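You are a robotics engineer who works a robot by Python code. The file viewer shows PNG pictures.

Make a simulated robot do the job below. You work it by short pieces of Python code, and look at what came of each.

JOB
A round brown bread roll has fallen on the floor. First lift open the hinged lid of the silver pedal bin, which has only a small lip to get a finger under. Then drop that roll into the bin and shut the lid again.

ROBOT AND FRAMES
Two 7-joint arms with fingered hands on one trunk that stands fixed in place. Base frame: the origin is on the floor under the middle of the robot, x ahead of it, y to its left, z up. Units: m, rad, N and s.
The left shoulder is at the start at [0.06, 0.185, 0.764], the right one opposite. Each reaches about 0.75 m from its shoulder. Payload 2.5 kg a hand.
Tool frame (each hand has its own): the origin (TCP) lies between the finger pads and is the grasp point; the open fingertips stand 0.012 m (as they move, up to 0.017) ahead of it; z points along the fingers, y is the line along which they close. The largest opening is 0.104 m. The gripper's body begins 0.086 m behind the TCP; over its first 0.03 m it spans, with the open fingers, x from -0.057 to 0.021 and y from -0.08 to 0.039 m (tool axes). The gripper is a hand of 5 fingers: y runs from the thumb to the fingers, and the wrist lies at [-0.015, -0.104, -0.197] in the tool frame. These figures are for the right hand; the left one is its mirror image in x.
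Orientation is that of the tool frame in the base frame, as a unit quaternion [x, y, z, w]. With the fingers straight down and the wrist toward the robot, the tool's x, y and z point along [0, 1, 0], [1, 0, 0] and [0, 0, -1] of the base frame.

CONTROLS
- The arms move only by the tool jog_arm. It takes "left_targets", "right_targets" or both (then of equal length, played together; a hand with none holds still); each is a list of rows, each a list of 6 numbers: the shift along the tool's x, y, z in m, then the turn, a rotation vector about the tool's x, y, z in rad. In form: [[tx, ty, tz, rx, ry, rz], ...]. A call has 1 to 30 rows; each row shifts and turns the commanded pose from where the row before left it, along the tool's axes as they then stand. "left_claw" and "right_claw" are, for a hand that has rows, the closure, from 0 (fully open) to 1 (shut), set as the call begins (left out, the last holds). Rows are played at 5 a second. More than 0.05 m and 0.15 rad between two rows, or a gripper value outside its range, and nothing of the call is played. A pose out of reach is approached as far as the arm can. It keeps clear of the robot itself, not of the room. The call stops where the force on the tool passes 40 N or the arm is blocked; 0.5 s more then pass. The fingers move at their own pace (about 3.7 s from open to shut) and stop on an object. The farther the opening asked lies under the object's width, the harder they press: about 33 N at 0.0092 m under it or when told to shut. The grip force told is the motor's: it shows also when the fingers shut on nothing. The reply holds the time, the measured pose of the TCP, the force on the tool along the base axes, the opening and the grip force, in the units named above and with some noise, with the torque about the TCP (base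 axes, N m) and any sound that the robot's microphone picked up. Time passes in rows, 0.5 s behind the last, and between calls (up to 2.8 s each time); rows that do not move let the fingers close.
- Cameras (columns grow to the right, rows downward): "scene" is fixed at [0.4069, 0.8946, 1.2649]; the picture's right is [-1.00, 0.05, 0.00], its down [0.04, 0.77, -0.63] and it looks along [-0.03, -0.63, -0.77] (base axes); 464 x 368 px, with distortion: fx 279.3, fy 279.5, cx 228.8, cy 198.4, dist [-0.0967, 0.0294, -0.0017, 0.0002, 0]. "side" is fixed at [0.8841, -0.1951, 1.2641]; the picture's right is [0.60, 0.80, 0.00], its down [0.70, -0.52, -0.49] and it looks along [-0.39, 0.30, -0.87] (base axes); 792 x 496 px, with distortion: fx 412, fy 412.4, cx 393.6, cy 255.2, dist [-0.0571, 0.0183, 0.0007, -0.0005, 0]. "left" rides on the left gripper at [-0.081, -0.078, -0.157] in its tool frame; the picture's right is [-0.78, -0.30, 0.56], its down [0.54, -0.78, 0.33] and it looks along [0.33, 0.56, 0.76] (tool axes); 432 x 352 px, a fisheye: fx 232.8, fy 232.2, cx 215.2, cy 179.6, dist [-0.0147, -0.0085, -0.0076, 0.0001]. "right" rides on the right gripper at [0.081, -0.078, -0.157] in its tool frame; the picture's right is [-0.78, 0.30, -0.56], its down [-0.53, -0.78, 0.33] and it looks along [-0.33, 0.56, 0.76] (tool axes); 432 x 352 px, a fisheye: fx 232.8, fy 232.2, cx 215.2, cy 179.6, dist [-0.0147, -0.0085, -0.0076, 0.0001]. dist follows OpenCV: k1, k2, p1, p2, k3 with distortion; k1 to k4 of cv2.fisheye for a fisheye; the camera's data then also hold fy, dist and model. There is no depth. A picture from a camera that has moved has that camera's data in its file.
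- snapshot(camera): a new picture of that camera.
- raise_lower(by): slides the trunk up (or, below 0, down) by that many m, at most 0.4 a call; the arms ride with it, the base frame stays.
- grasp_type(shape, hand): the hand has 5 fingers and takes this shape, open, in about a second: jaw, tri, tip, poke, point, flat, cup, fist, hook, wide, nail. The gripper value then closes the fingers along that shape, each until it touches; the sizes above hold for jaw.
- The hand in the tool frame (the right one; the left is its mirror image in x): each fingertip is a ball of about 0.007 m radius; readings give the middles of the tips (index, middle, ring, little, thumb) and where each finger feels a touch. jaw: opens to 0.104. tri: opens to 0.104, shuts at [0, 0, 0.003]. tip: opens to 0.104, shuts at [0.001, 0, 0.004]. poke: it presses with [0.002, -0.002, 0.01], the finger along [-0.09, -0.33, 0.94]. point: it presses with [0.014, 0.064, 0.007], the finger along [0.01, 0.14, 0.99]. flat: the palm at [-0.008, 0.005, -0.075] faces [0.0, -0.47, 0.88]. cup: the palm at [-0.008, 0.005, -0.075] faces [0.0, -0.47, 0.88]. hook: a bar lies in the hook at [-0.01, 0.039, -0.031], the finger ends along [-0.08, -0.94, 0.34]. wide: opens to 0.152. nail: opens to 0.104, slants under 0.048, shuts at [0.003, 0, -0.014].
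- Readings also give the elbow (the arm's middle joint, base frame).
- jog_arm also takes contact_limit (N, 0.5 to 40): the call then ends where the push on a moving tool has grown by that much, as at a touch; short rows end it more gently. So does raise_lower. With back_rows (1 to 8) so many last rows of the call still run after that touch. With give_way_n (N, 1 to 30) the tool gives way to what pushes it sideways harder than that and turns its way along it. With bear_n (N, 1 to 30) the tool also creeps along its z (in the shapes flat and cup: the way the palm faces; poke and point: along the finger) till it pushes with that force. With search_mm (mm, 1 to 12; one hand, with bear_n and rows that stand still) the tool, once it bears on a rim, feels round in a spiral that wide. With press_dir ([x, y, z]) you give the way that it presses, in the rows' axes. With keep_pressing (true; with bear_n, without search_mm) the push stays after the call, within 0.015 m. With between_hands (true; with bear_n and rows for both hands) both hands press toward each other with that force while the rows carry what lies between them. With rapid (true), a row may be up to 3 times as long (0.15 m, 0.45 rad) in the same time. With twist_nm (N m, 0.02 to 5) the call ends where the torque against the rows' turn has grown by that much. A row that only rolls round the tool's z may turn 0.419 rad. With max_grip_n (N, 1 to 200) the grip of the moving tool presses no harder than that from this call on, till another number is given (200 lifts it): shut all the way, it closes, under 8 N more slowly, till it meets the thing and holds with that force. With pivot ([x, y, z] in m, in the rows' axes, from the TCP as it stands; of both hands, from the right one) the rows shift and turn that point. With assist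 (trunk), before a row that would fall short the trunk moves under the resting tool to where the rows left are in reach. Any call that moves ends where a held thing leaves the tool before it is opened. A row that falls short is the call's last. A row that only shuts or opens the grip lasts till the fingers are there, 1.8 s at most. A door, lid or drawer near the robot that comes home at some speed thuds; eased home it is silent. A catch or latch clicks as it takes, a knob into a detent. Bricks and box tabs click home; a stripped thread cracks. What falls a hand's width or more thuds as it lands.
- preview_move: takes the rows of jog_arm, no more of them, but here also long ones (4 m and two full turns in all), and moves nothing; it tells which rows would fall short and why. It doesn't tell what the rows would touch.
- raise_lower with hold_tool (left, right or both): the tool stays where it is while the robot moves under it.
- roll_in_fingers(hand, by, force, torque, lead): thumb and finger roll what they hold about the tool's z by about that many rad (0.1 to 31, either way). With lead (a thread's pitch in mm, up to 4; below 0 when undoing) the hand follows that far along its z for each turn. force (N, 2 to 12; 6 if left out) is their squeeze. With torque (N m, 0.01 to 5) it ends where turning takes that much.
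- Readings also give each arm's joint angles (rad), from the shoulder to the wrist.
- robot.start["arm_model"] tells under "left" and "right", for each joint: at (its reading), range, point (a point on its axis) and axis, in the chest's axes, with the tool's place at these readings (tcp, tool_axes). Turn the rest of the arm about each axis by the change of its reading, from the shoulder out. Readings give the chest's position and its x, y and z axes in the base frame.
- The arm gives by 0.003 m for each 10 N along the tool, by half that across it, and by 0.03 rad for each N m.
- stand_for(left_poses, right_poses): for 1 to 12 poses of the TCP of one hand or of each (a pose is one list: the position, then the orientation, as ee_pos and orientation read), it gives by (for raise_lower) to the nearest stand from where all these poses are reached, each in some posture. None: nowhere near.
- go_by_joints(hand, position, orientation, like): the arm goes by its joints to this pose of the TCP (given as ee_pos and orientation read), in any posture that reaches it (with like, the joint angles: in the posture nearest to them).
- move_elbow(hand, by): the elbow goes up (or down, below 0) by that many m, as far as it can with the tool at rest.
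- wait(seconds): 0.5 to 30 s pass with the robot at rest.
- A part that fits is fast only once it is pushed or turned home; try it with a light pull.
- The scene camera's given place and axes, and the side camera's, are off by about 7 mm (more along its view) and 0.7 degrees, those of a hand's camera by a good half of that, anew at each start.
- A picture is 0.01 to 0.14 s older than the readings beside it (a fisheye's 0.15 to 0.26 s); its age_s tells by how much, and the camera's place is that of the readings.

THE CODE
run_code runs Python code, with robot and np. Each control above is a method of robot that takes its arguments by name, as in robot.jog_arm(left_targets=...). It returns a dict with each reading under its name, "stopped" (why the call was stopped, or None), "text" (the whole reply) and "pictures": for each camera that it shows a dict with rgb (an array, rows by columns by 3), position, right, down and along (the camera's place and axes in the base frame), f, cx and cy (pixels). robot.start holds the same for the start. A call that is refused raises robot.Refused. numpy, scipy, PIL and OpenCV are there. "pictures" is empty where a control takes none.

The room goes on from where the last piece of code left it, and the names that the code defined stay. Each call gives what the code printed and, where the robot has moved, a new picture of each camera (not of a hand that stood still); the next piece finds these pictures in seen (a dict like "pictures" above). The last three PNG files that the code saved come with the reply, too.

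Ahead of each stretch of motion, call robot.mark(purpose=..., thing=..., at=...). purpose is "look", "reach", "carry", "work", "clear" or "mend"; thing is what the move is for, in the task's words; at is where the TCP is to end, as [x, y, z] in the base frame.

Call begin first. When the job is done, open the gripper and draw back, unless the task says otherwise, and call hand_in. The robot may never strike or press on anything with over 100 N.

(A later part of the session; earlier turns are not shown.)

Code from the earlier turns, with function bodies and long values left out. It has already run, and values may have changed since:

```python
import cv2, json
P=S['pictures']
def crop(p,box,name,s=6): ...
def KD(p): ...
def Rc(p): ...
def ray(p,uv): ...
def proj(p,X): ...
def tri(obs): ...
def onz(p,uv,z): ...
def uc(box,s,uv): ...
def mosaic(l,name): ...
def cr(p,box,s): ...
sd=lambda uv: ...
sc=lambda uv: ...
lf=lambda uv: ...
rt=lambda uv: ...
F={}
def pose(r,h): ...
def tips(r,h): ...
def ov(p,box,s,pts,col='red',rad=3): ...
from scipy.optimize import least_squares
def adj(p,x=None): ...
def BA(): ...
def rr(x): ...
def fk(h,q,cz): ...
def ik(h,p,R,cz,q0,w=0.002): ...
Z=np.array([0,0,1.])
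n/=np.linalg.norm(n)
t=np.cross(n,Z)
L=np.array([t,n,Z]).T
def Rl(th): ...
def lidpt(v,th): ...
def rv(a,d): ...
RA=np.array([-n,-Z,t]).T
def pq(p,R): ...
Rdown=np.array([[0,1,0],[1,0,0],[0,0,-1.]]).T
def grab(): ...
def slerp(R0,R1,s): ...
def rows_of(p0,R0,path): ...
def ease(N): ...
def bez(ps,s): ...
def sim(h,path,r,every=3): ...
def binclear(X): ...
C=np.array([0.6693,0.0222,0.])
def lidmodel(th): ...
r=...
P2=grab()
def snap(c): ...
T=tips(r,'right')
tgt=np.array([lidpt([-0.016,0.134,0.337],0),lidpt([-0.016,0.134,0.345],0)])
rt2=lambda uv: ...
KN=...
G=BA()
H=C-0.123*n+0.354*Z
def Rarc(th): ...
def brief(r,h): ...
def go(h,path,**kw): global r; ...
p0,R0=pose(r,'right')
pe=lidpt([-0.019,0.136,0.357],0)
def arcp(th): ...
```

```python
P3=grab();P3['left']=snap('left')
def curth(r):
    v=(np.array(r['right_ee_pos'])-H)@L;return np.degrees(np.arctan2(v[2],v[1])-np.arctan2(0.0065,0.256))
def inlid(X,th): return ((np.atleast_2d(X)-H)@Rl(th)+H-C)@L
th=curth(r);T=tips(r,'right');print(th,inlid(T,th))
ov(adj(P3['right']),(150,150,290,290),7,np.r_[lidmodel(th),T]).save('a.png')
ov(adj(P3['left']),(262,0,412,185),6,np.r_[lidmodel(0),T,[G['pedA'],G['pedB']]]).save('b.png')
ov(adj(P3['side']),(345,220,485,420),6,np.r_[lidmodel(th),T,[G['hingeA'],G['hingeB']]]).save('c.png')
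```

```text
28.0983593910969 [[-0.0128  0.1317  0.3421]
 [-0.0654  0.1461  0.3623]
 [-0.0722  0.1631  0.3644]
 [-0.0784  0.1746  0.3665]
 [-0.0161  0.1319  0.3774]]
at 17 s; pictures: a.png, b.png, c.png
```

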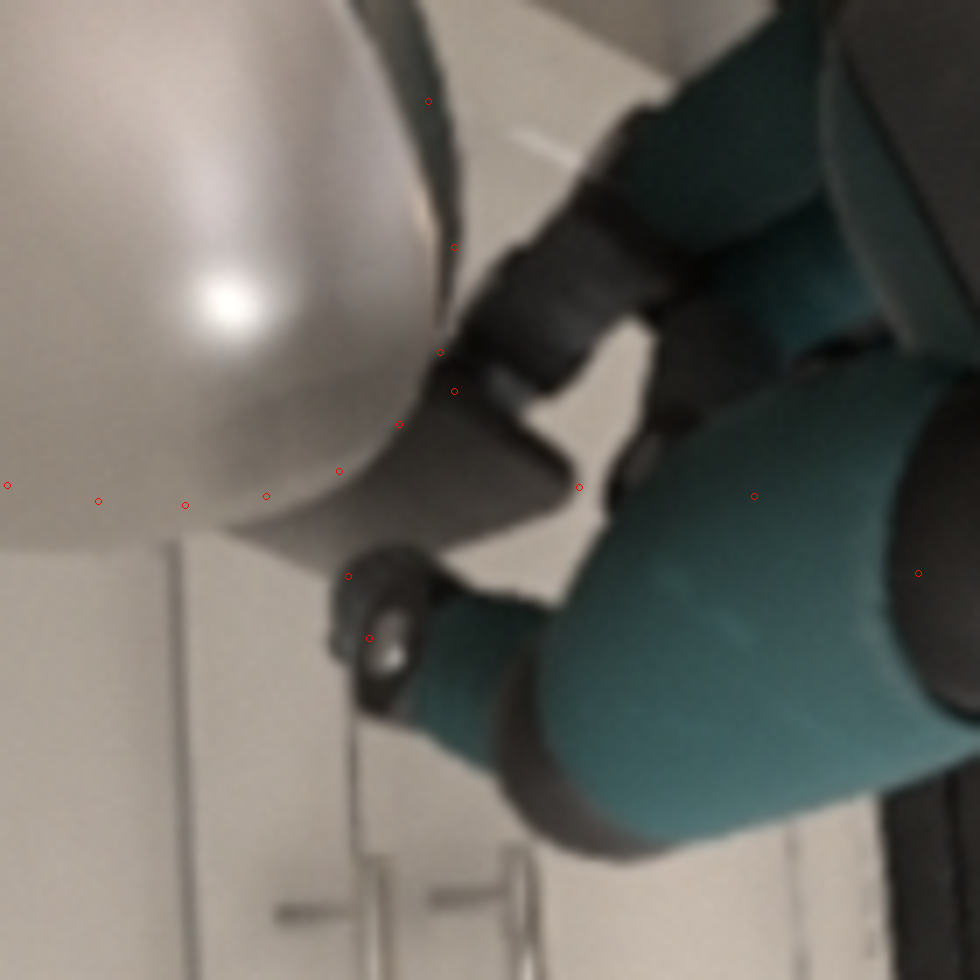

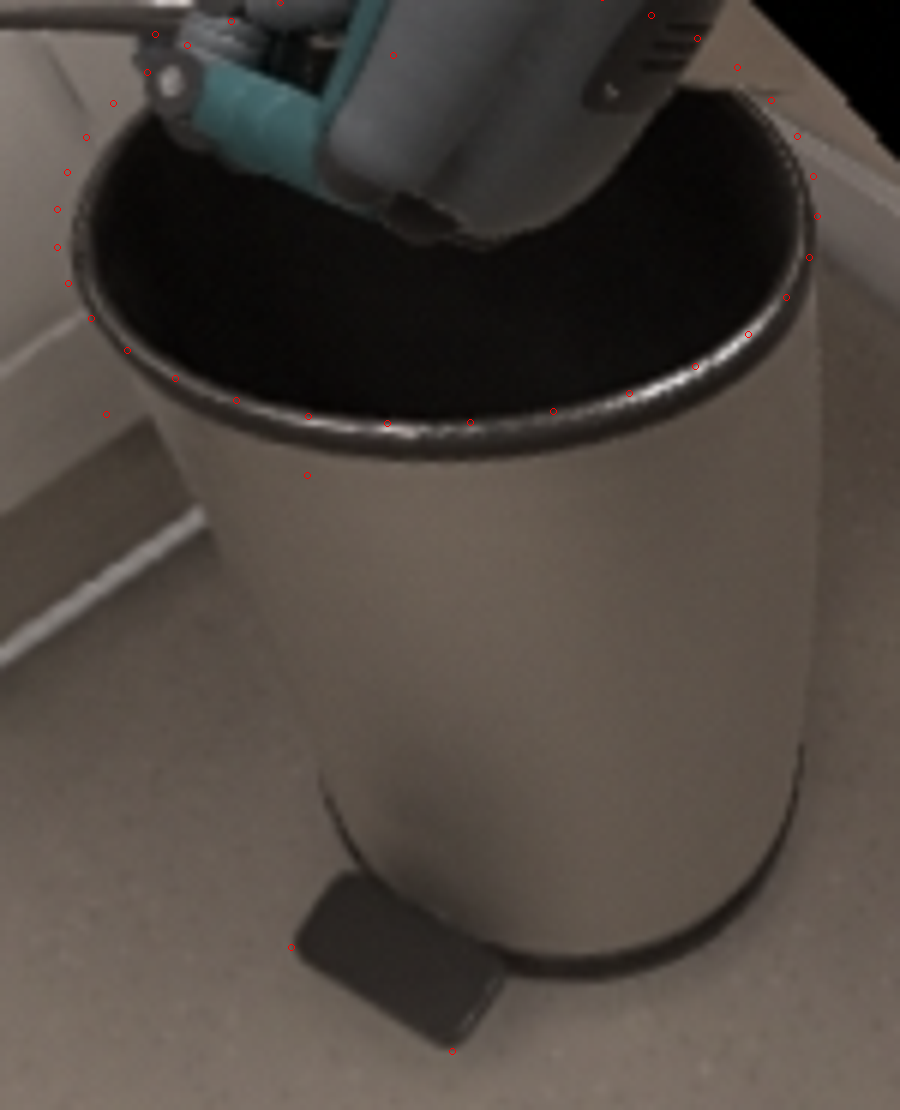

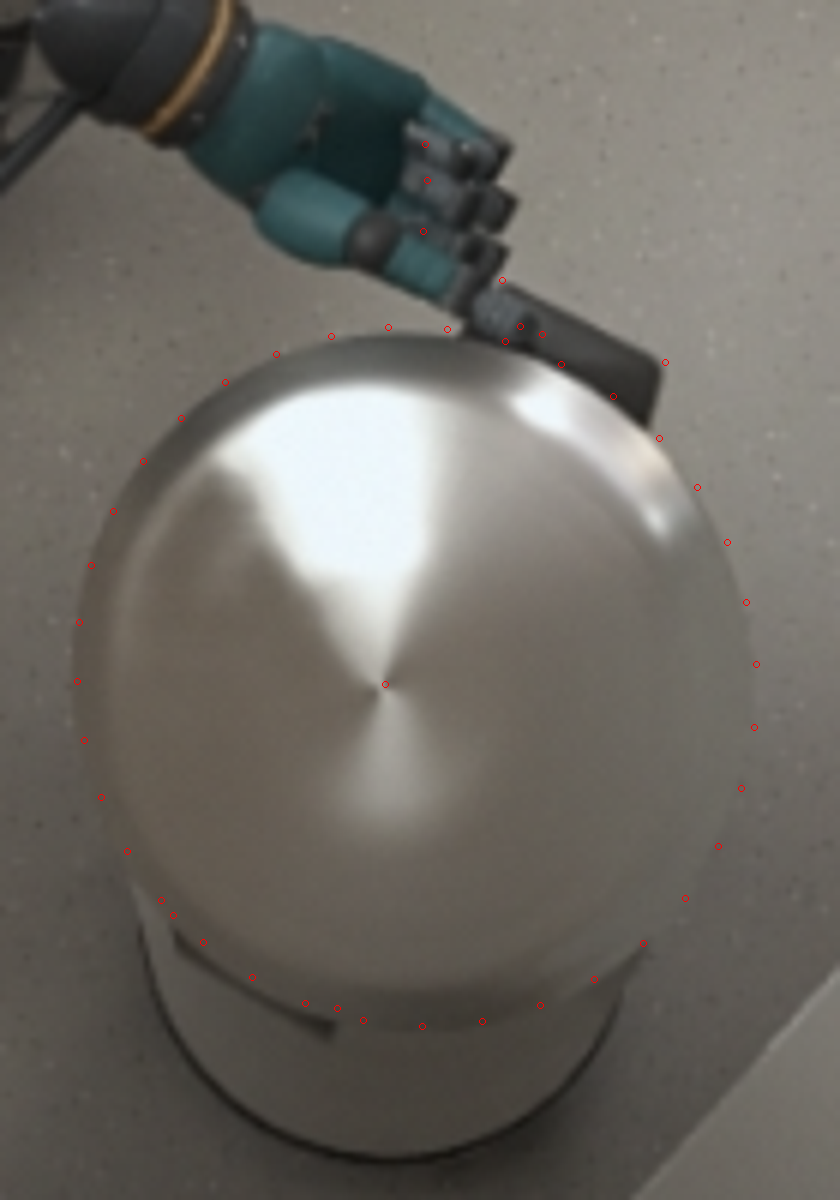

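```python
OB=[(0,'lipB',P3['right'],uc((150,150),7,(583,490))),(0,'lipA',P3['side'],uc((345,220),6,(664,362))),(0,'lipB',P3['side'],uc((345,220),6,(499,281))),(0,'apex',P3['side'],uc((345,220),6,(381,689)))]
def hfit(th0):
    def f(x):
        Hh=C+x[0]*n+x[1]*Z;rr=[(x[0]+0.123)/0.004,(x[1]-0.352)/0.006]
        for i,k,p,uv in OB: rr+=list((proj(adj(p),Hh+Rl(x[2+i])@(G[k]-Hh))[0]-uv)/0.6)
        return rr
    o=least_squares(f,[-0.123,0.352]+th0);print(o.x,np.round(o.fun,1));return o.x
hfit([28])
```

```text
[-0.1232  0.3518 28.4542] [-0.  -0.  -0.5 -0.1 -0.5 -0.5 -0.1 -0.5  0.9 -0.3]
at 17 s; pictures: none, as the robot has not moved
```

```python
H=C-0.123*n+0.352*Z
def arcp(th): return lidpt([-0.019,0.136-0.004*min(1,th/25),0.357+0.0035*min(1,th/5)],th)
def curth(r):
    v=(np.array(r['right_ee_pos'])-H)@L;return np.degrees(np.arctan2(v[2],v[1])-np.arctan2(0.0085,0.255))
robot.mark(purpose="work",thing="lift open the pedal bin's lid",at=[float(v) for v in arcp(90)])
th=curth(r)
go('right',[(arcp(a),Rarc(a)) for a in th+(70-th)*ease(12)])
print(curth(r),inlid(tips(r,'right'),curth(r))[[0,4]])
if not r['stopped']:
    go('right',[(arcp(a),Rarc(a)) for a in np.linspace(71,90,19)],contact_limit=2.0)
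    print(curth(r),inlid(tips(r,'right'),curth(r))[[0,4]])
```

```text
clock: 19.8
right_ee_pos: [0.6686, -0.0258, 0.595]
right_orientation: [-0.201, 0.678, -0.061, 0.705]
right_force: [0.0, 0.9, -0.4]
right_moment: [-0.01, 0.01, 0.0]
right_width: 0.0207
right_grip_force: 0.0
right_shape: tip
right_fingertips: [[0.0001, 0.0158, 0.0044], [-0.0095, -0.0019, -0.047], [-0.0249, -0.0067, -0.0561], [-0.0366, -0.0092, -0.0615], [-0.0005, -0.0174, 0.0028]]
right_touch: [[-0.0005, 0.01, 0.0054], -, -, -, -]
right_joint angles: [1.677, 0.361, -0.916, 1.072, 1.499, -0.881, -2.042]
right_elbow: [0.3131, -0.2686, 0.4972]
right joints allow a turn about the tool's z of: [1.745, -3.316]
trunk travel left (down, up): [-0.014, 0.836]
chest position: [0.0023, 0.0008, 0.4606]
stopped None
70.07076098895786 [[-0.0121  0.1315  0.3458]
 [-0.0197  0.1333  0.3781]]
clock: 24.1
right_ee_pos: [0.7022, -0.1046, 0.6074]
right_orientation: [-0.056, 0.706, 0.033, 0.705]
right_force: [-0.2, -0.3, 0.5]
right_moment: [-0.01, -0.01, -0.02]
right_width: 0.0199
right_grip_force: 0.0
right_shape: tip
right_fingertips: [[0.0001, 0.0158, 0.0044], [-0.0095, -0.0019, -0.047], [-0.0249, -0.0067, -0.0561], [-0.0366, -0.0092, -0.0615], [-0.0005, -0.0174, 0.0028]]
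right_joint angles: [1.613, 0.417, -0.761, 0.899, 1.689, -0.787, -2.124]
right_elbow: [0.3117, -0.2829, 0.4832]
right joints allow a turn about the tool's z of: [6.283, -3.491]
trunk travel left (down, up): [-0.014, 0.836]
chest position: [0.0025, -0.0004, 0.4602]
stopped None
89.57432930356057 [[-0.0105  0.1318  0.3465]
 [-0.021   0.1333  0.378 ]]
at 24 s; pictures: scene, right, side
```

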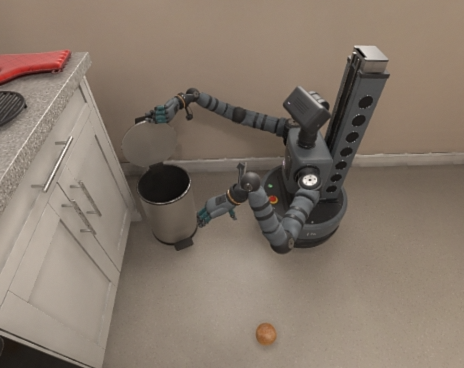

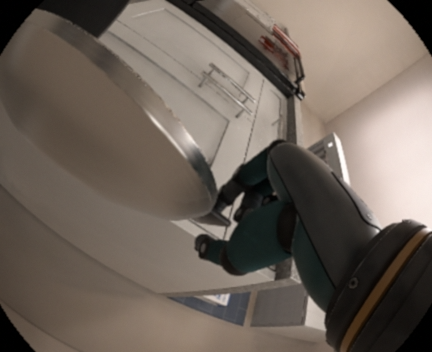

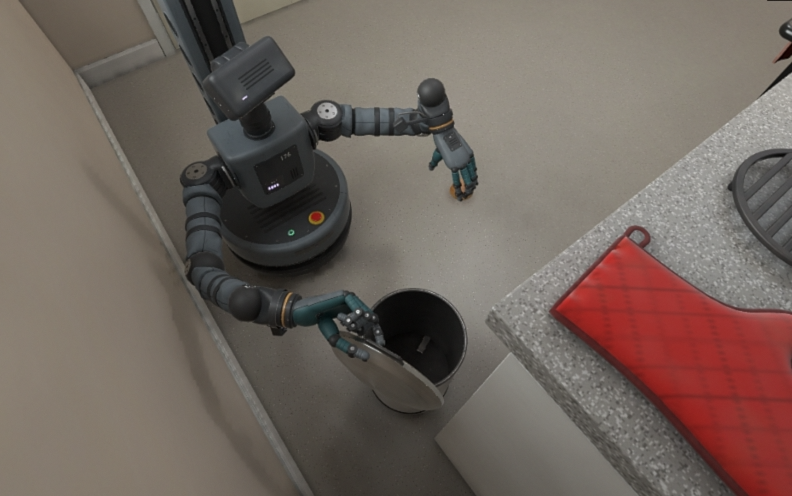

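```python
P4=grab()
def contour(p,X,half=22,s=6):
    u=proj(adj(p),X)[0];box=(int(u[0])-half,int(u[1])-half,int(u[0])+half,int(u[1])+half)
    im=np.array(cr(p,box,s)).astype(float);f=(im[...,0]-im[...,2])
    c=f[half*s-10:half*s+10,half*s-10:half*s+10].mean();bg=np.median(f[f!=0])
    m=(f>bg+0.42*(c-bg)).astype(np.uint8);cs=cv2.findContours(m,cv2.RETR_EXTERNAL,cv2.CHAIN_APPROX_NONE)[0]
    cc=max(cs,key=len)[:,0];cc=cc[::max(1,len(cc)//30)]
    return [uc(box,s,v) for v in cc],cr(p,box,s)
RV=[];ims=[]
for p in (P['side'],P['scene'],P['left'],P3['right']):
    cc,im=contour(p,G['roll']);ims.append(im);RV+=[ray(adj(p),v) for v in cc]
mosaic(ims,'a.png')
def efit(RV):
    def f(x):
        A=np.diag(1/x[3:6])@rv(Z,x[6]).T;out=[]
        for o,d in RV:
            o2=A@(o-x[:3]);d2=A@d;d2/=np.linalg.norm(d2);out.append((np.linalg.norm(o2-(o2@d2)*d2)-1)*0.04)
        return out
    o=least_squares(f,[.244,.604,.025,.045,.042,.028,10]);print(o.x,np.std(o.fun));return o.x
E=efit(RV)
crop(P4['side'],(320,270,490,430),'b.png')
ov(adj(P4['right']),(150,150,290,290),7,np.r_[lidmodel(89.6),tips(r,'right')]).save('c.png')
```

```text
[ 0.247   0.6032  0.0392  0.0451  0.0411  0.0596 45.7577] 0.00691671793522948
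at 24 s; pictures: a.png, b.png, c.png
```

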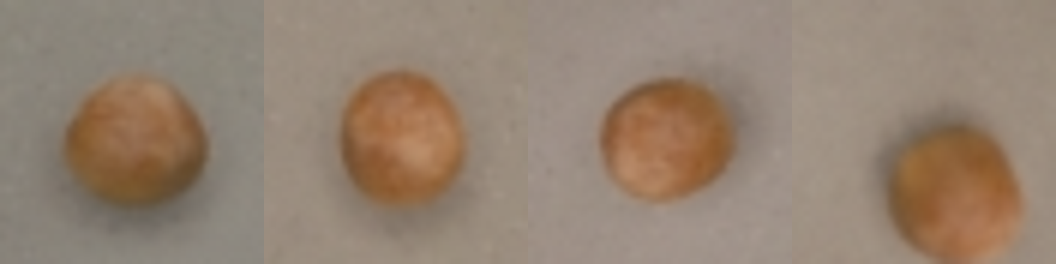

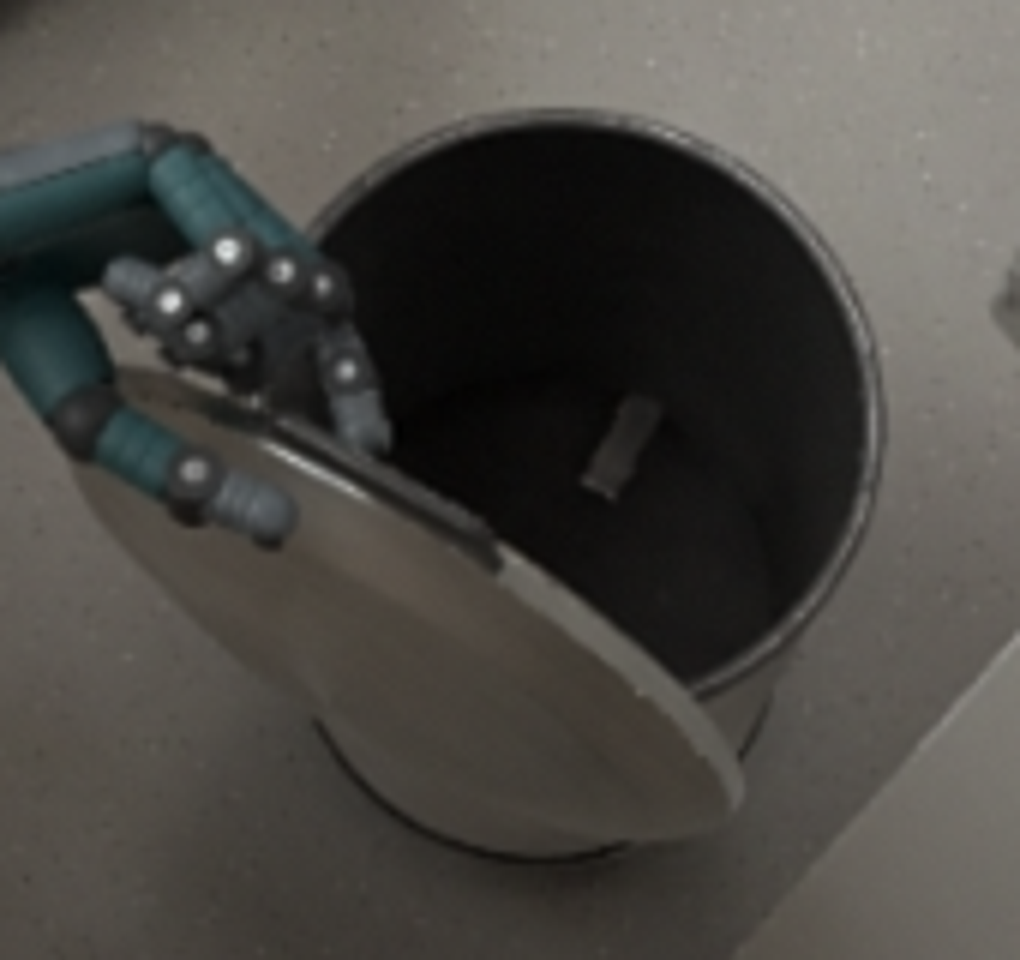

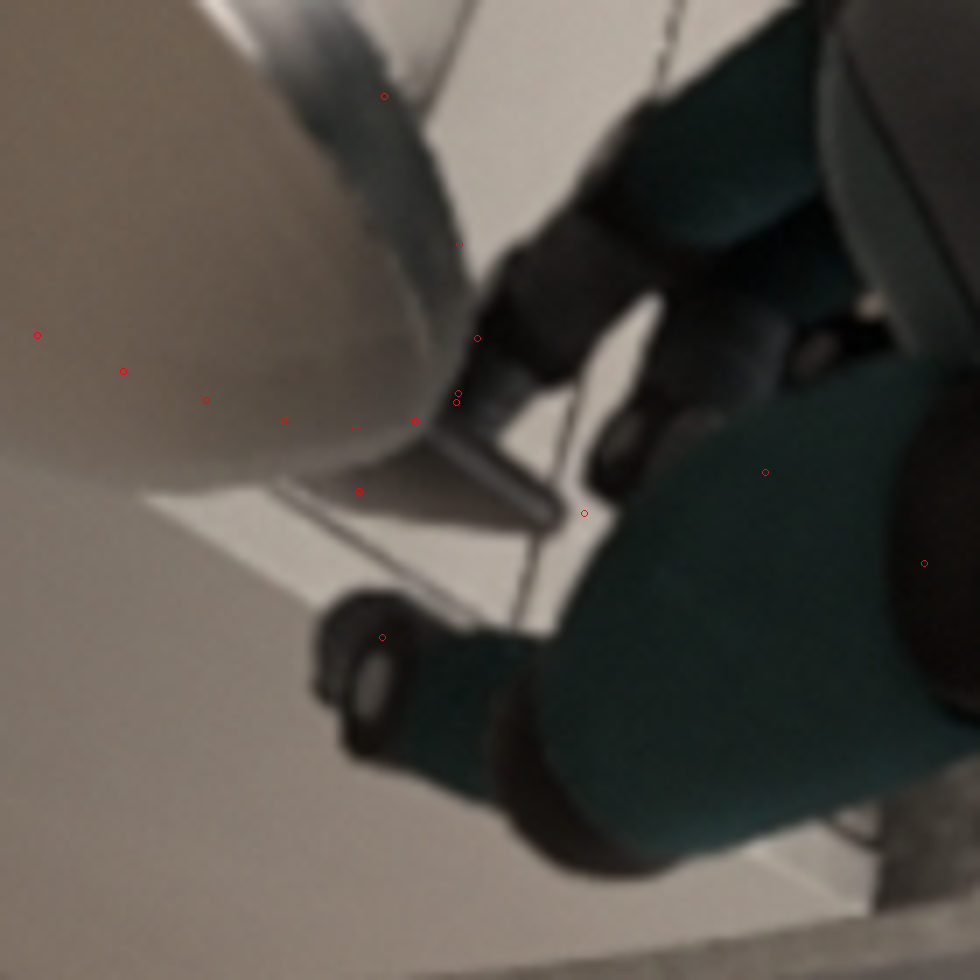

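```python
s_=robot.snapshot(camera='right');print(s_['text'])
RV=[]
for p in (P['side'],P['scene'],P['left']):
    cc,im=contour(p,G['roll']);RV+=[ray(adj(p),v) for v in cc]
E=efit(RV)
p0,R0=pose(r,'left')
for yaw in (35,50,65):
    Rg=rv(Z,yaw)@Rdown
    pg=np.array([0.244,0.604,0.014]);pa=pg+[0,0,0.12]
    path=[(bez([p0,p0+[-0.03,0.2,0],pa+[0,0,0.12],pa],s),slerp(R0,Rg,s)) for s in ease(18)]+[(pg,Rg)]
    sim('left',path,r,6)
    print(robot.preview_move(left_targets=rows_of(p0,R0,path))['text'])
```

```text
taken
[  0.2438   0.6039   0.0225   0.0435   0.045    0.0369 -14.9764] 0.0010581668717890202
0 [0.421 0.331 0.454] [ 1.27  1.07 -0.33  1.8   1.22 -1.99  0.41] 0.0 el [0.196 0.418 0.438] wr [0.317 0.345 0.651]
6 [0.358 0.487 0.39 ] [ 0.41  1.16  0.6   1.71  1.06 -1.94  0.03] 0.0 el [0.115 0.436 0.376] wr [0.253 0.479 0.587]
12 [0.264 0.589 0.225] [-0.04  0.73  1.18  1.64  0.71 -1.7  -0.4 ] 0.0 el [0.061 0.378 0.27 ] wr [0.164 0.556 0.423]
18 [0.244 0.604 0.014] [-0.06  0.45  1.15  1.2   0.61 -1.07 -0.66] 0.0 el [0.057 0.318 0.223] wr [0.15  0.556 0.211]
every row is in reach
left fingertips at the last pose, as now bent (base frame): [[0.295, 0.633, 0.013], [0.286, 0.648, 0.012], [0.277, 0.662, 0.016], [0.266, 0.673, 0.035], [0.196, 0.571, 0.014]]
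0 [0.421 0.331 0.454] [ 1.27  1.07 -0.33  1.8   1.22 -2.    0.42] 0.0 el [0.196 0.418 0.438] wr [0.317 0.344 0.651]
6 [0.358 0.487 0.39 ] [ 0.39  1.16  0.59  1.75  1.01 -1.94  0.12] 0.0 el [0.114 0.436 0.376] wr [0.254 0.469 0.587]
12 [0.264 0.589 0.225] [-0.06  0.7   1.14  1.73  0.59 -1.68 -0.18] 0.0 el [0.058 0.372 0.264] wr [0.173 0.536 0.423]
18 [0.244 0.604 0.014] [-0.08  0.39  1.08  1.31  0.41 -1.   -0.26] 0.0 el [0.052 0.304 0.216] wr [0.165 0.534 0.211]
every row is in reach
left fingertips at the last pose, as now bent (base frame): [[0.286, 0.645, 0.013], [0.274, 0.657, 0.012], [0.261, 0.669, 0.016], [0.248, 0.676, 0.035], [0.206, 0.56, 0.014]]
0 [0.421 0.331 0.454] [ 1.28  1.07 -0.33  1.8   1.21 -2.    0.42] 0.0 el [0.197 0.418 0.438] wr [0.316 0.343 0.651]
6 [0.358 0.487 0.39 ] [ 0.38  1.17  0.58  1.78  0.97 -1.95  0.22] 0.0 el [0.113 0.437 0.377] wr [0.256 0.459 0.587]
12 [0.264 0.589 0.225] [-0.08  0.69  1.09  1.79  0.48 -1.68  0.06] 0.0 el [0.055 0.37  0.261] wr [0.186 0.519 0.423]
18 [0.244 0.604 0.014] [-0.09  0.38  0.98  1.37  0.18 -1.    0.18] 0.0 el [0.05  0.299 0.214] wr [0.186 0.516 0.211]
every row is in reach
left fingertips at the last pose, as now bent (base frame): [[0.274, 0.655, 0.013], [0.259, 0.663, 0.012], [0.244, 0.671, 0.016], [0.229, 0.675, 0.035], [0.219, 0.551, 0.014]]
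at 24 s; pictures: scene, side
```

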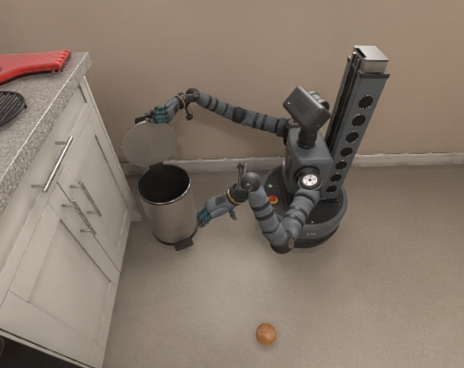

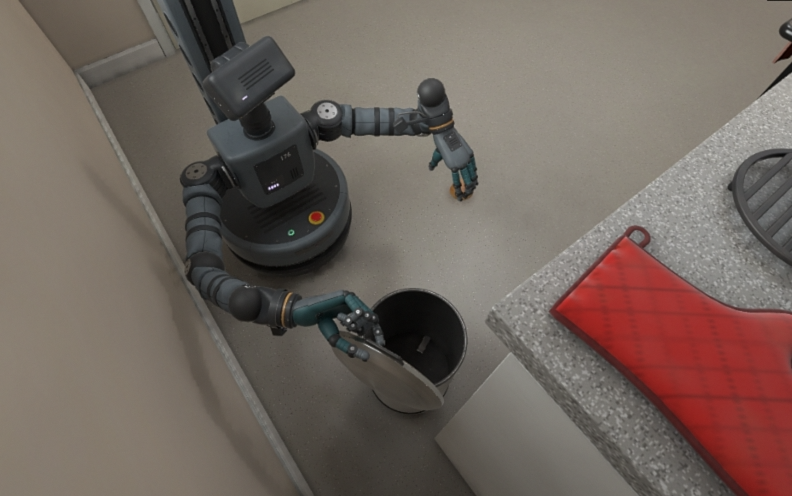

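```python
Rg=rv(Z,48)@Rdown
rollc=np.array([0.244,0.604,0.0]);pg=rollc-0.006*Rg[:,0]+[0,0,0.017];pa=pg+[0,0,0.09]
robot.mark(purpose="reach",thing="bread roll",at=[float(v) for v in pg])
r=robot.grasp_type(shape='wide',hand='left');print(r['text'])
p0,R0=pose(r,'left')
path=[(bez([p0,p0+[-0.06,0.16,-0.04],pa+[0,0,0.14],pa],s),slerp(R0,Rg,s)) for s in ease(18)]
go('left',path)
```

```text
clock: 25.0
left_ee_pos: [0.4245, 0.3124, 0.4545]
left_orientation: [0.707, 0.707, -0.001, 0.001]
left_force: [0.2, 0.1, 0.3]
left_moment: [-0.02, -0.01, 0.02]
left_width: 0.1511
left_grip_force: 0.1
left_shape: wide
left_fingertips: [[-0.0056, 0.0825, -0.0142], [0.0109, 0.08, -0.0111], [0.028, 0.0822, -0.0151], [0.0449, 0.0737, -0.0335], [-0.0014, -0.0829, -0.0137]]
left_joint angles: [1.314, 1.016, -0.36, 1.819, 1.211, -2.019, 0.445]
left_elbow: [0.2066, 0.414, 0.4391]
right_ee_pos: [0.7021, -0.1048, 0.6076]
right_orientation: [-0.056, 0.706, 0.033, 0.705]
right_force: [0.8, 0.1, 0.4]
right_moment: [0.01, 0.02, 0.0]
right_width: 0.0199
right_grip_force: 0.1
right_shape: tip
right_fingertips: [[0.0001, 0.0158, 0.0044], [-0.0095, -0.0019, -0.047], [-0.0249, -0.0067, -0.0561], [-0.0366, -0.0092, -0.0615], [-0.0005, -0.0174, 0.0028]]
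right_joint angles: [1.613, 0.417, -0.761, 0.899, 1.688, -0.787, -2.124]
right_elbow: [0.3117, -0.2829, 0.4832]
trunk travel left (down, up): [-0.014, 0.836]
chest position: [0.0025, -0.0004, 0.4602]
chest axes: [[1.0, 0.0, -0.0042], [0.0, 1.0, -0.0009], [0.0042, 0.0009, 1.0]]
clock: 29.7
left_ee_pos: [0.2482, 0.6013, 0.1097]
left_orientation: [0.361, 0.932, -0.001, -0.001]
left_force: [0.0, 0.2, 0.3]
left_moment: [0.0, 0.01, -0.01]
left_width: 0.1518
left_grip_force: 0.0
left_shape: wide
left_fingertips: [[-0.0061, 0.0817, -0.0144], [0.0111, 0.0827, -0.0133], [0.0281, 0.0834, -0.0166], [0.0454, 0.0774, -0.0384], [0.0004, -0.0841, -0.0146]]
left_joint angles: [1.134, 1.881, -1.915, 1.597, 0.82, -0.349, 1.255]
left_elbow: [-0.0037, 0.4469, 0.4798]
left joints allow a turn about the tool's z of: [0.175, -2.269]
trunk travel left (down, up): [-0.014, 0.836]
chest position: [0.0005, 0.0001, 0.4597]
stopped None
at 30 s; pictures: scene, left, side
```

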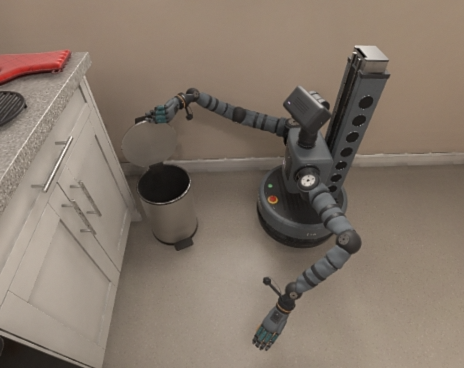

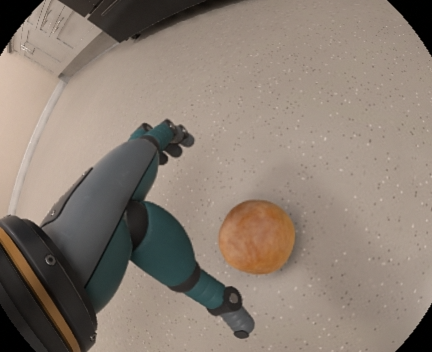

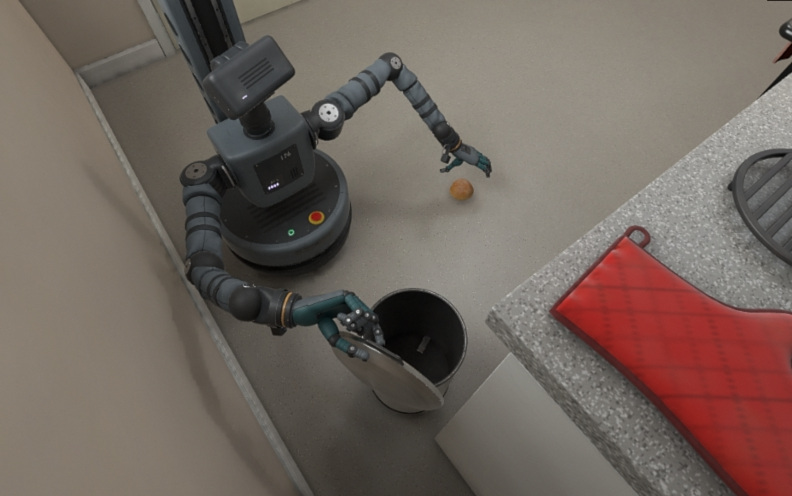

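```python
P5=grab();P5['left']=snap('left')
cc,im=contour(P5['left'],G['roll'],half=60,s=4)
RV2=RV+[ray(adj(P5['left']),v) for v in cc]*4
E=efit(RV2)
circ=np.array([[E[0]+0.044*np.cos(a),E[1]+0.044*np.sin(a),z] for a in np.linspace(0,6.28,25) for z in (E[2],)]+[[E[0],E[1],z] for z in (0,0.02,0.04,0.06)])
ov(adj(P5['left']),(200,180,320,300),7,circ).save('a.png')
```

```text
[0.2445 0.6037 0.0228 0.0433 0.0453 0.0359 4.5545] 0.0009117517760662029
at 30 s; pictures: a.png
```

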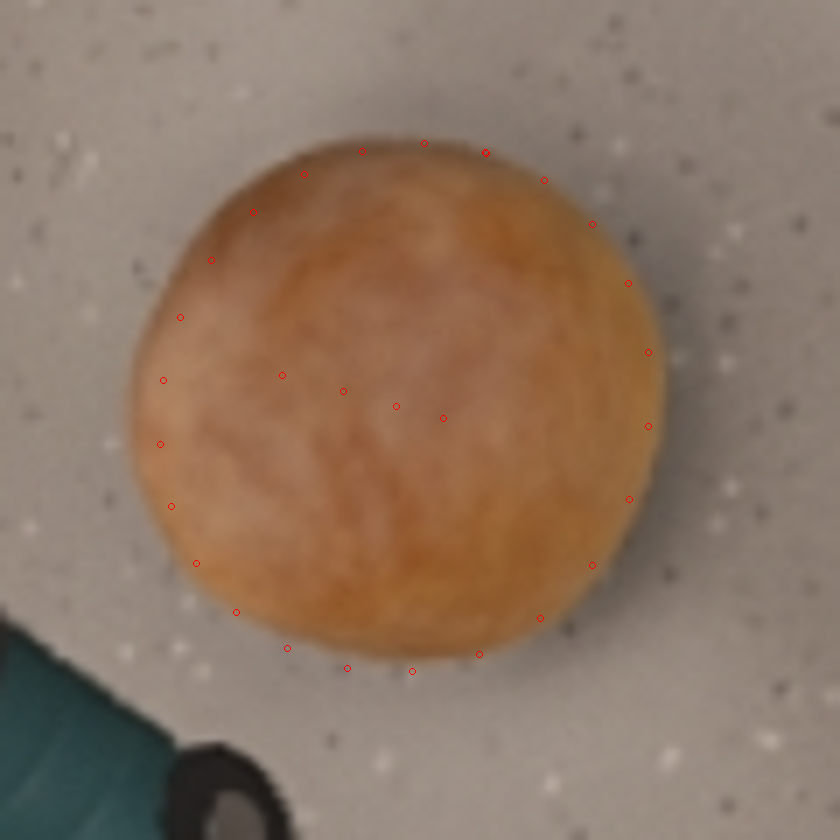

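```python
pg=np.array([E[0],E[1],0.018])-0.005*Rg[:,0]
robot.mark(purpose="reach",thing="bread roll",at=[float(v) for v in pg])
p0,R0=pose(r,'left')
go('left',[(p0+(pg-p0)*s,slerp(R0,Rg,s)) for s in ease(8)],left_claw=0.22,max_grip_n=10)
print(tips(r,'left')-[E[0],E[1],0])
```

```text
clock: 31.7
left_ee_pos: [0.247, 0.6005, 0.0177]
left_orientation: [0.357, 0.934, 0.001, -0.002]
left_force: [-0.7, 0.8, -0.4]
left_moment: [-0.01, 0.0, -0.01]
left_width: 0.1201
left_grip_force: 0.1
left_shape: wide
left_fingertips: [[-0.0052, 0.0652, -0.0016], [0.0113, 0.066, -0.0001], [0.027, 0.0664, -0.0039], [0.0422, 0.0632, -0.0242], [-0.0008, -0.0664, -0.0024]]
left_joint angles: [1.405, 1.557, -2.578, 1.337, -0.227, -0.251, 2.559]
left_elbow: [0.0689, 0.4546, 0.4385]
left joints allow a turn about the tool's z of: [0.0, -1.92]
trunk travel left (down, up): [-0.014, 0.836]
chest position: [0.0006, 0.0001, 0.4597]
stopped None
[[ 0.0499  0.0419  0.0193]
 [ 0.0381  0.0535  0.0179]
 [ 0.0267  0.0643  0.0217]
 [ 0.0133  0.072   0.0421]
 [-0.0412 -0.0532  0.0201]]
at 32 s; pictures: scene, left, side
```

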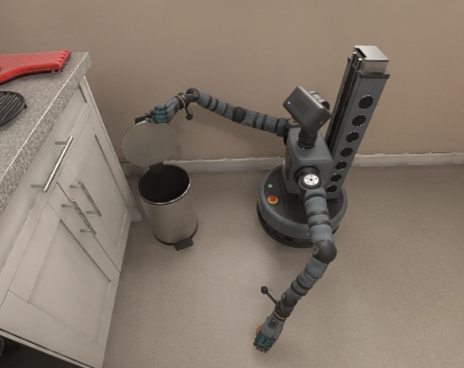

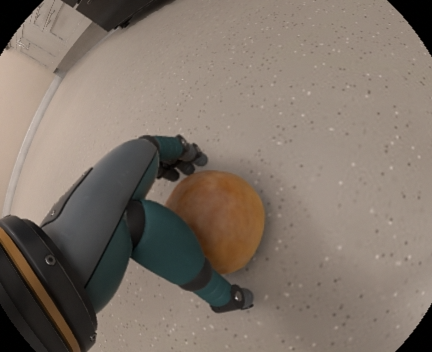

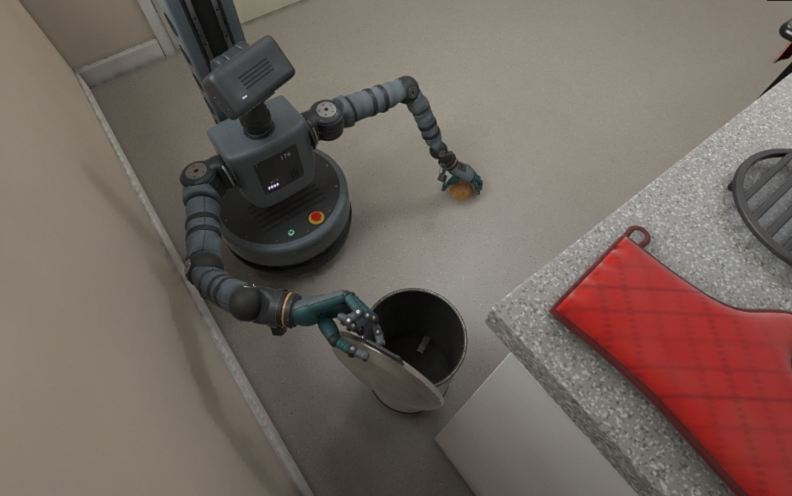

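```python
r=robot.jog_arm(left_targets=[[0]*6],left_claw=1.0,max_grip_n=10);brief(r,'left')
print(tips(r,'left')-[E[0],E[1],0])
Rd=rv(Z,-15)@rv([0,1,0],-22)@Rdown
pd=C+0.012*n-0.005*t+0.375*Z
p0,R0=pose(r,'left')
def carry(p0,R0,N=30):
    return [(bez([p0,p0+[0,-0.01,0.22],[0.38,0.42,0.47],pd+[-0.06,0.10,0.13],pd],s),slerp(R0,Rd,np.clip((s-0.04)/0.96,0,1))) for s in ease(N)]
path=carry(p0,R0);rows=rows_of(p0,R0,path)
print(np.linalg.norm(np.array(rows)[:,:3],axis=1).round(3))
print([(round(float(np.hypot(*(p-C)[:2])),3),round(float(p[2]),3)) for p,R in path[17:]])
sim('left',path,r,5)
print(robot.preview_move(left_targets=rows)['text'])
```

```text
clock: 37.2
left_ee_pos: [0.247, 0.5991, 0.0176]
left_orientation: [0.357, 0.934, 0.001, -0.002]
left_force: [1.1, 0.2, -0.2]
left_mean force: [0.05, -0.06, -0.02]
left_moment: [0.02, 0.01, 0.0]
left_width: 0.0225
left_grip_force: 10.1
left_shape: wide
left_fingertips: [[-0.0062, 0.0026, 0.0031], [0.0111, 0.0009, 0.0044], [0.0279, 0.0006, -0.0003], [0.0436, 0.0431, -0.0118], [-0.0012, -0.0418, 0.0029]]
left_joint angles: [1.407, 1.559, -2.578, 1.342, -0.218, -0.255, 2.546]
left_elbow: [0.0689, 0.4546, 0.4385]
left joints allow a turn about the tool's z of: [0.0, -1.92]
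trunk travel left (down, up): [-0.014, 0.836]
chest position: [0.0006, 0.0001, 0.4597]
[[ 0.0089 -0.0068  0.0145]
 [-0.0052  0.0035  0.0132]
 [-0.0179  0.0145  0.018 ]
 [-0.0012  0.0566  0.0296]
 [-0.0245 -0.0365  0.0147]]
[0.016 0.018 0.021 0.024 0.026 0.029 0.031 0.033 0.036 0.038 0.04  0.041
 0.043 0.044 0.044 0.044 0.044 0.042 0.041 0.039 0.037 0.034 0.031 0.028
 0.025 0.022 0.02  0.017 0.015 0.013]
[(0.316, 0.429), (0.276, 0.437), (0.238, 0.441), (0.201, 0.442), (0.167, 0.44), (0.136, 0.436), (0.109, 0.43), (0.085, 0.422), (0.064, 0.413), (0.047, 0.404), (0.033, 0.394), (0.022, 0.384), (0.013, 0.375)]
0 [0.247 0.598 0.033] [ 1.31  1.65 -2.38  1.4   0.07 -0.25  2.16] 0.0 el [0.051 0.454 0.446] wr [0.167 0.53  0.231]
5 [0.264 0.573 0.147] [ 0.81  1.97 -1.62  1.76  0.69 -0.29  1.4 ] 0.0 el [-0.002  0.441  0.517] wr [0.167 0.513 0.339]
10 [0.326 0.49  0.29 ] [ 0.36  2.34 -0.99  2.08  1.21 -0.22  1.13] 0.0 el [0.009 0.389 0.627] wr [0.204 0.449 0.473]
15 [0.435 0.345 0.404] [ 0.1   2.53 -0.27  2.09  1.71 -0.37  0.98] 0.0 el [0.058 0.344 0.676] wr [0.292 0.331 0.575]
20 [0.553 0.186 0.442] [-0.46  2.57  0.51  1.76  1.57 -0.6   1.14] 0.0 el [0.178 0.323 0.659] wr [0.397 0.203 0.601]
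25 [0.632 0.075 0.413] [-1.15  2.57  1.3   1.49  1.14 -0.84  1.02] 0.016 el [0.279 0.315 0.551] wr [0.459 0.133 0.558]
29 [0.66  0.031 0.375] [-1.15  2.57  1.15  1.53  1.02 -0.61  1.13] 0.055 el [0.28  0.316 0.548] wr [0.46  0.137 0.515]
left hand would fall short: row 25, 26, 27, 28, 29, 30 (row 25: joint 1, 2 at its end (1 is at the shoulder); short by 0.004 m and 0.0 rad; another posture of the arm reaches the last pose; with assist the robot looks for a place from which the rows are in reach)
left fingertips at the last pose, as now bent (base frame): [[0.659, 0.027, 0.374], [0.665, 0.044, 0.373], [0.67, 0.061, 0.378], [0.707, 0.067, 0.405], [0.633, 0.04, 0.362]]
at 38 s; pictures: scene, left, side
```

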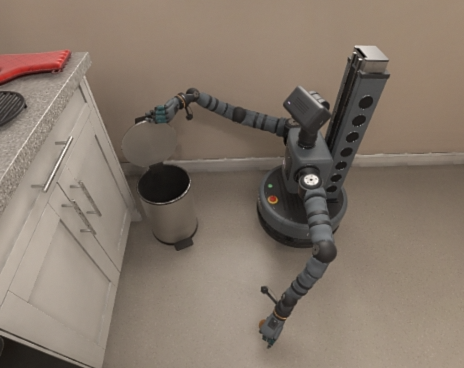

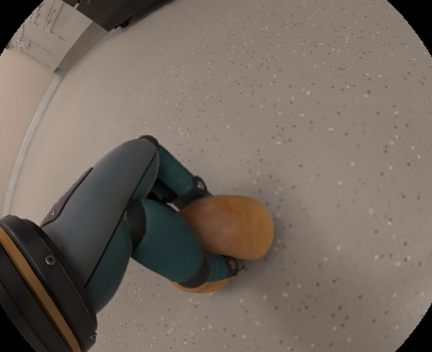

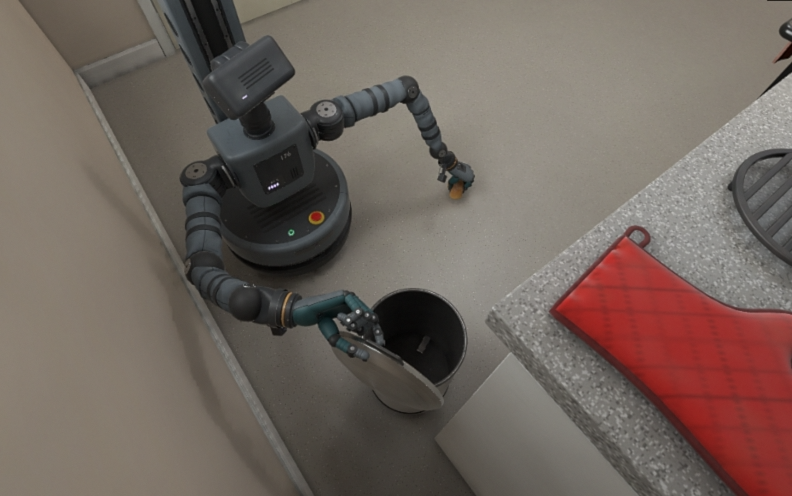

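```python
print(r['text'])
P6=grab();P6['left']=snap('left')
ov(adj(P6['left']),(150,160,300,310),7,tips(r,'left')).save('a.png')
mosaic([ov(adj(P6['side']),(425,145,495,215),10,tips(r,'left')),ov(adj(P6['scene']),(235,295,305,365),10,tips(r,'left'))],'b.png')
```

```text
clock: 37.2
left_ee_pos: [0.247, 0.5991, 0.0176]
left_orientation: [0.357, 0.934, 0.001, -0.002]
left_force: [1.1, 0.2, -0.2]
left_mean force: [0.05, -0.06, -0.02]
left_moment: [0.02, 0.01, 0.0]
left_width: 0.0225
left_grip_force: 10.1
left_shape: wide
left_fingertips: [[-0.0062, 0.0026, 0.0031], [0.0111, 0.0009, 0.0044], [0.0279, 0.0006, -0.0003], [0.0436, 0.0431, -0.0118], [-0.0012, -0.0418, 0.0029]]
left_joint angles: [1.407, 1.559, -2.578, 1.342, -0.218, -0.255, 2.546]
left_elbow: [0.0689, 0.4546, 0.4385]
right_ee_pos: [0.702, -0.1046, 0.6075]
right_orientation: [-0.056, 0.706, 0.033, 0.705]
right_force: [0.3, -0.8, 0.9]
right_mean force: [0.02, -0.02, 0.04]
right_moment: [-0.02, 0.01, 0.0]
right_width: 0.0199
right_grip_force: 0.1
right_shape: tip
right_fingertips: [[0.0001, 0.0158, 0.0044], [-0.0095, -0.0019, -0.047], [-0.0249, -0.0067, -0.0561], [-0.0366, -0.0092, -0.0615], [-0.0005, -0.0174, 0.0028]]
right_joint angles: [1.609, 0.417, -0.761, 0.901, 1.689, -0.787, -2.128]
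right_elbow: [0.3117, -0.2829, 0.4832]
left joints allow a turn about the tool's z of: [0.0, -1.92]
trunk travel left (down, up): [-0.014, 0.836]
chest position: [0.0006, 0.0001, 0.4597]
chest axes: [[1.0, 0.0, -0.0033], [0.0, 1.0, -0.0018], [0.0033, 0.0018, 1.0]]
at 38 s; pictures: a.png, b.png
```

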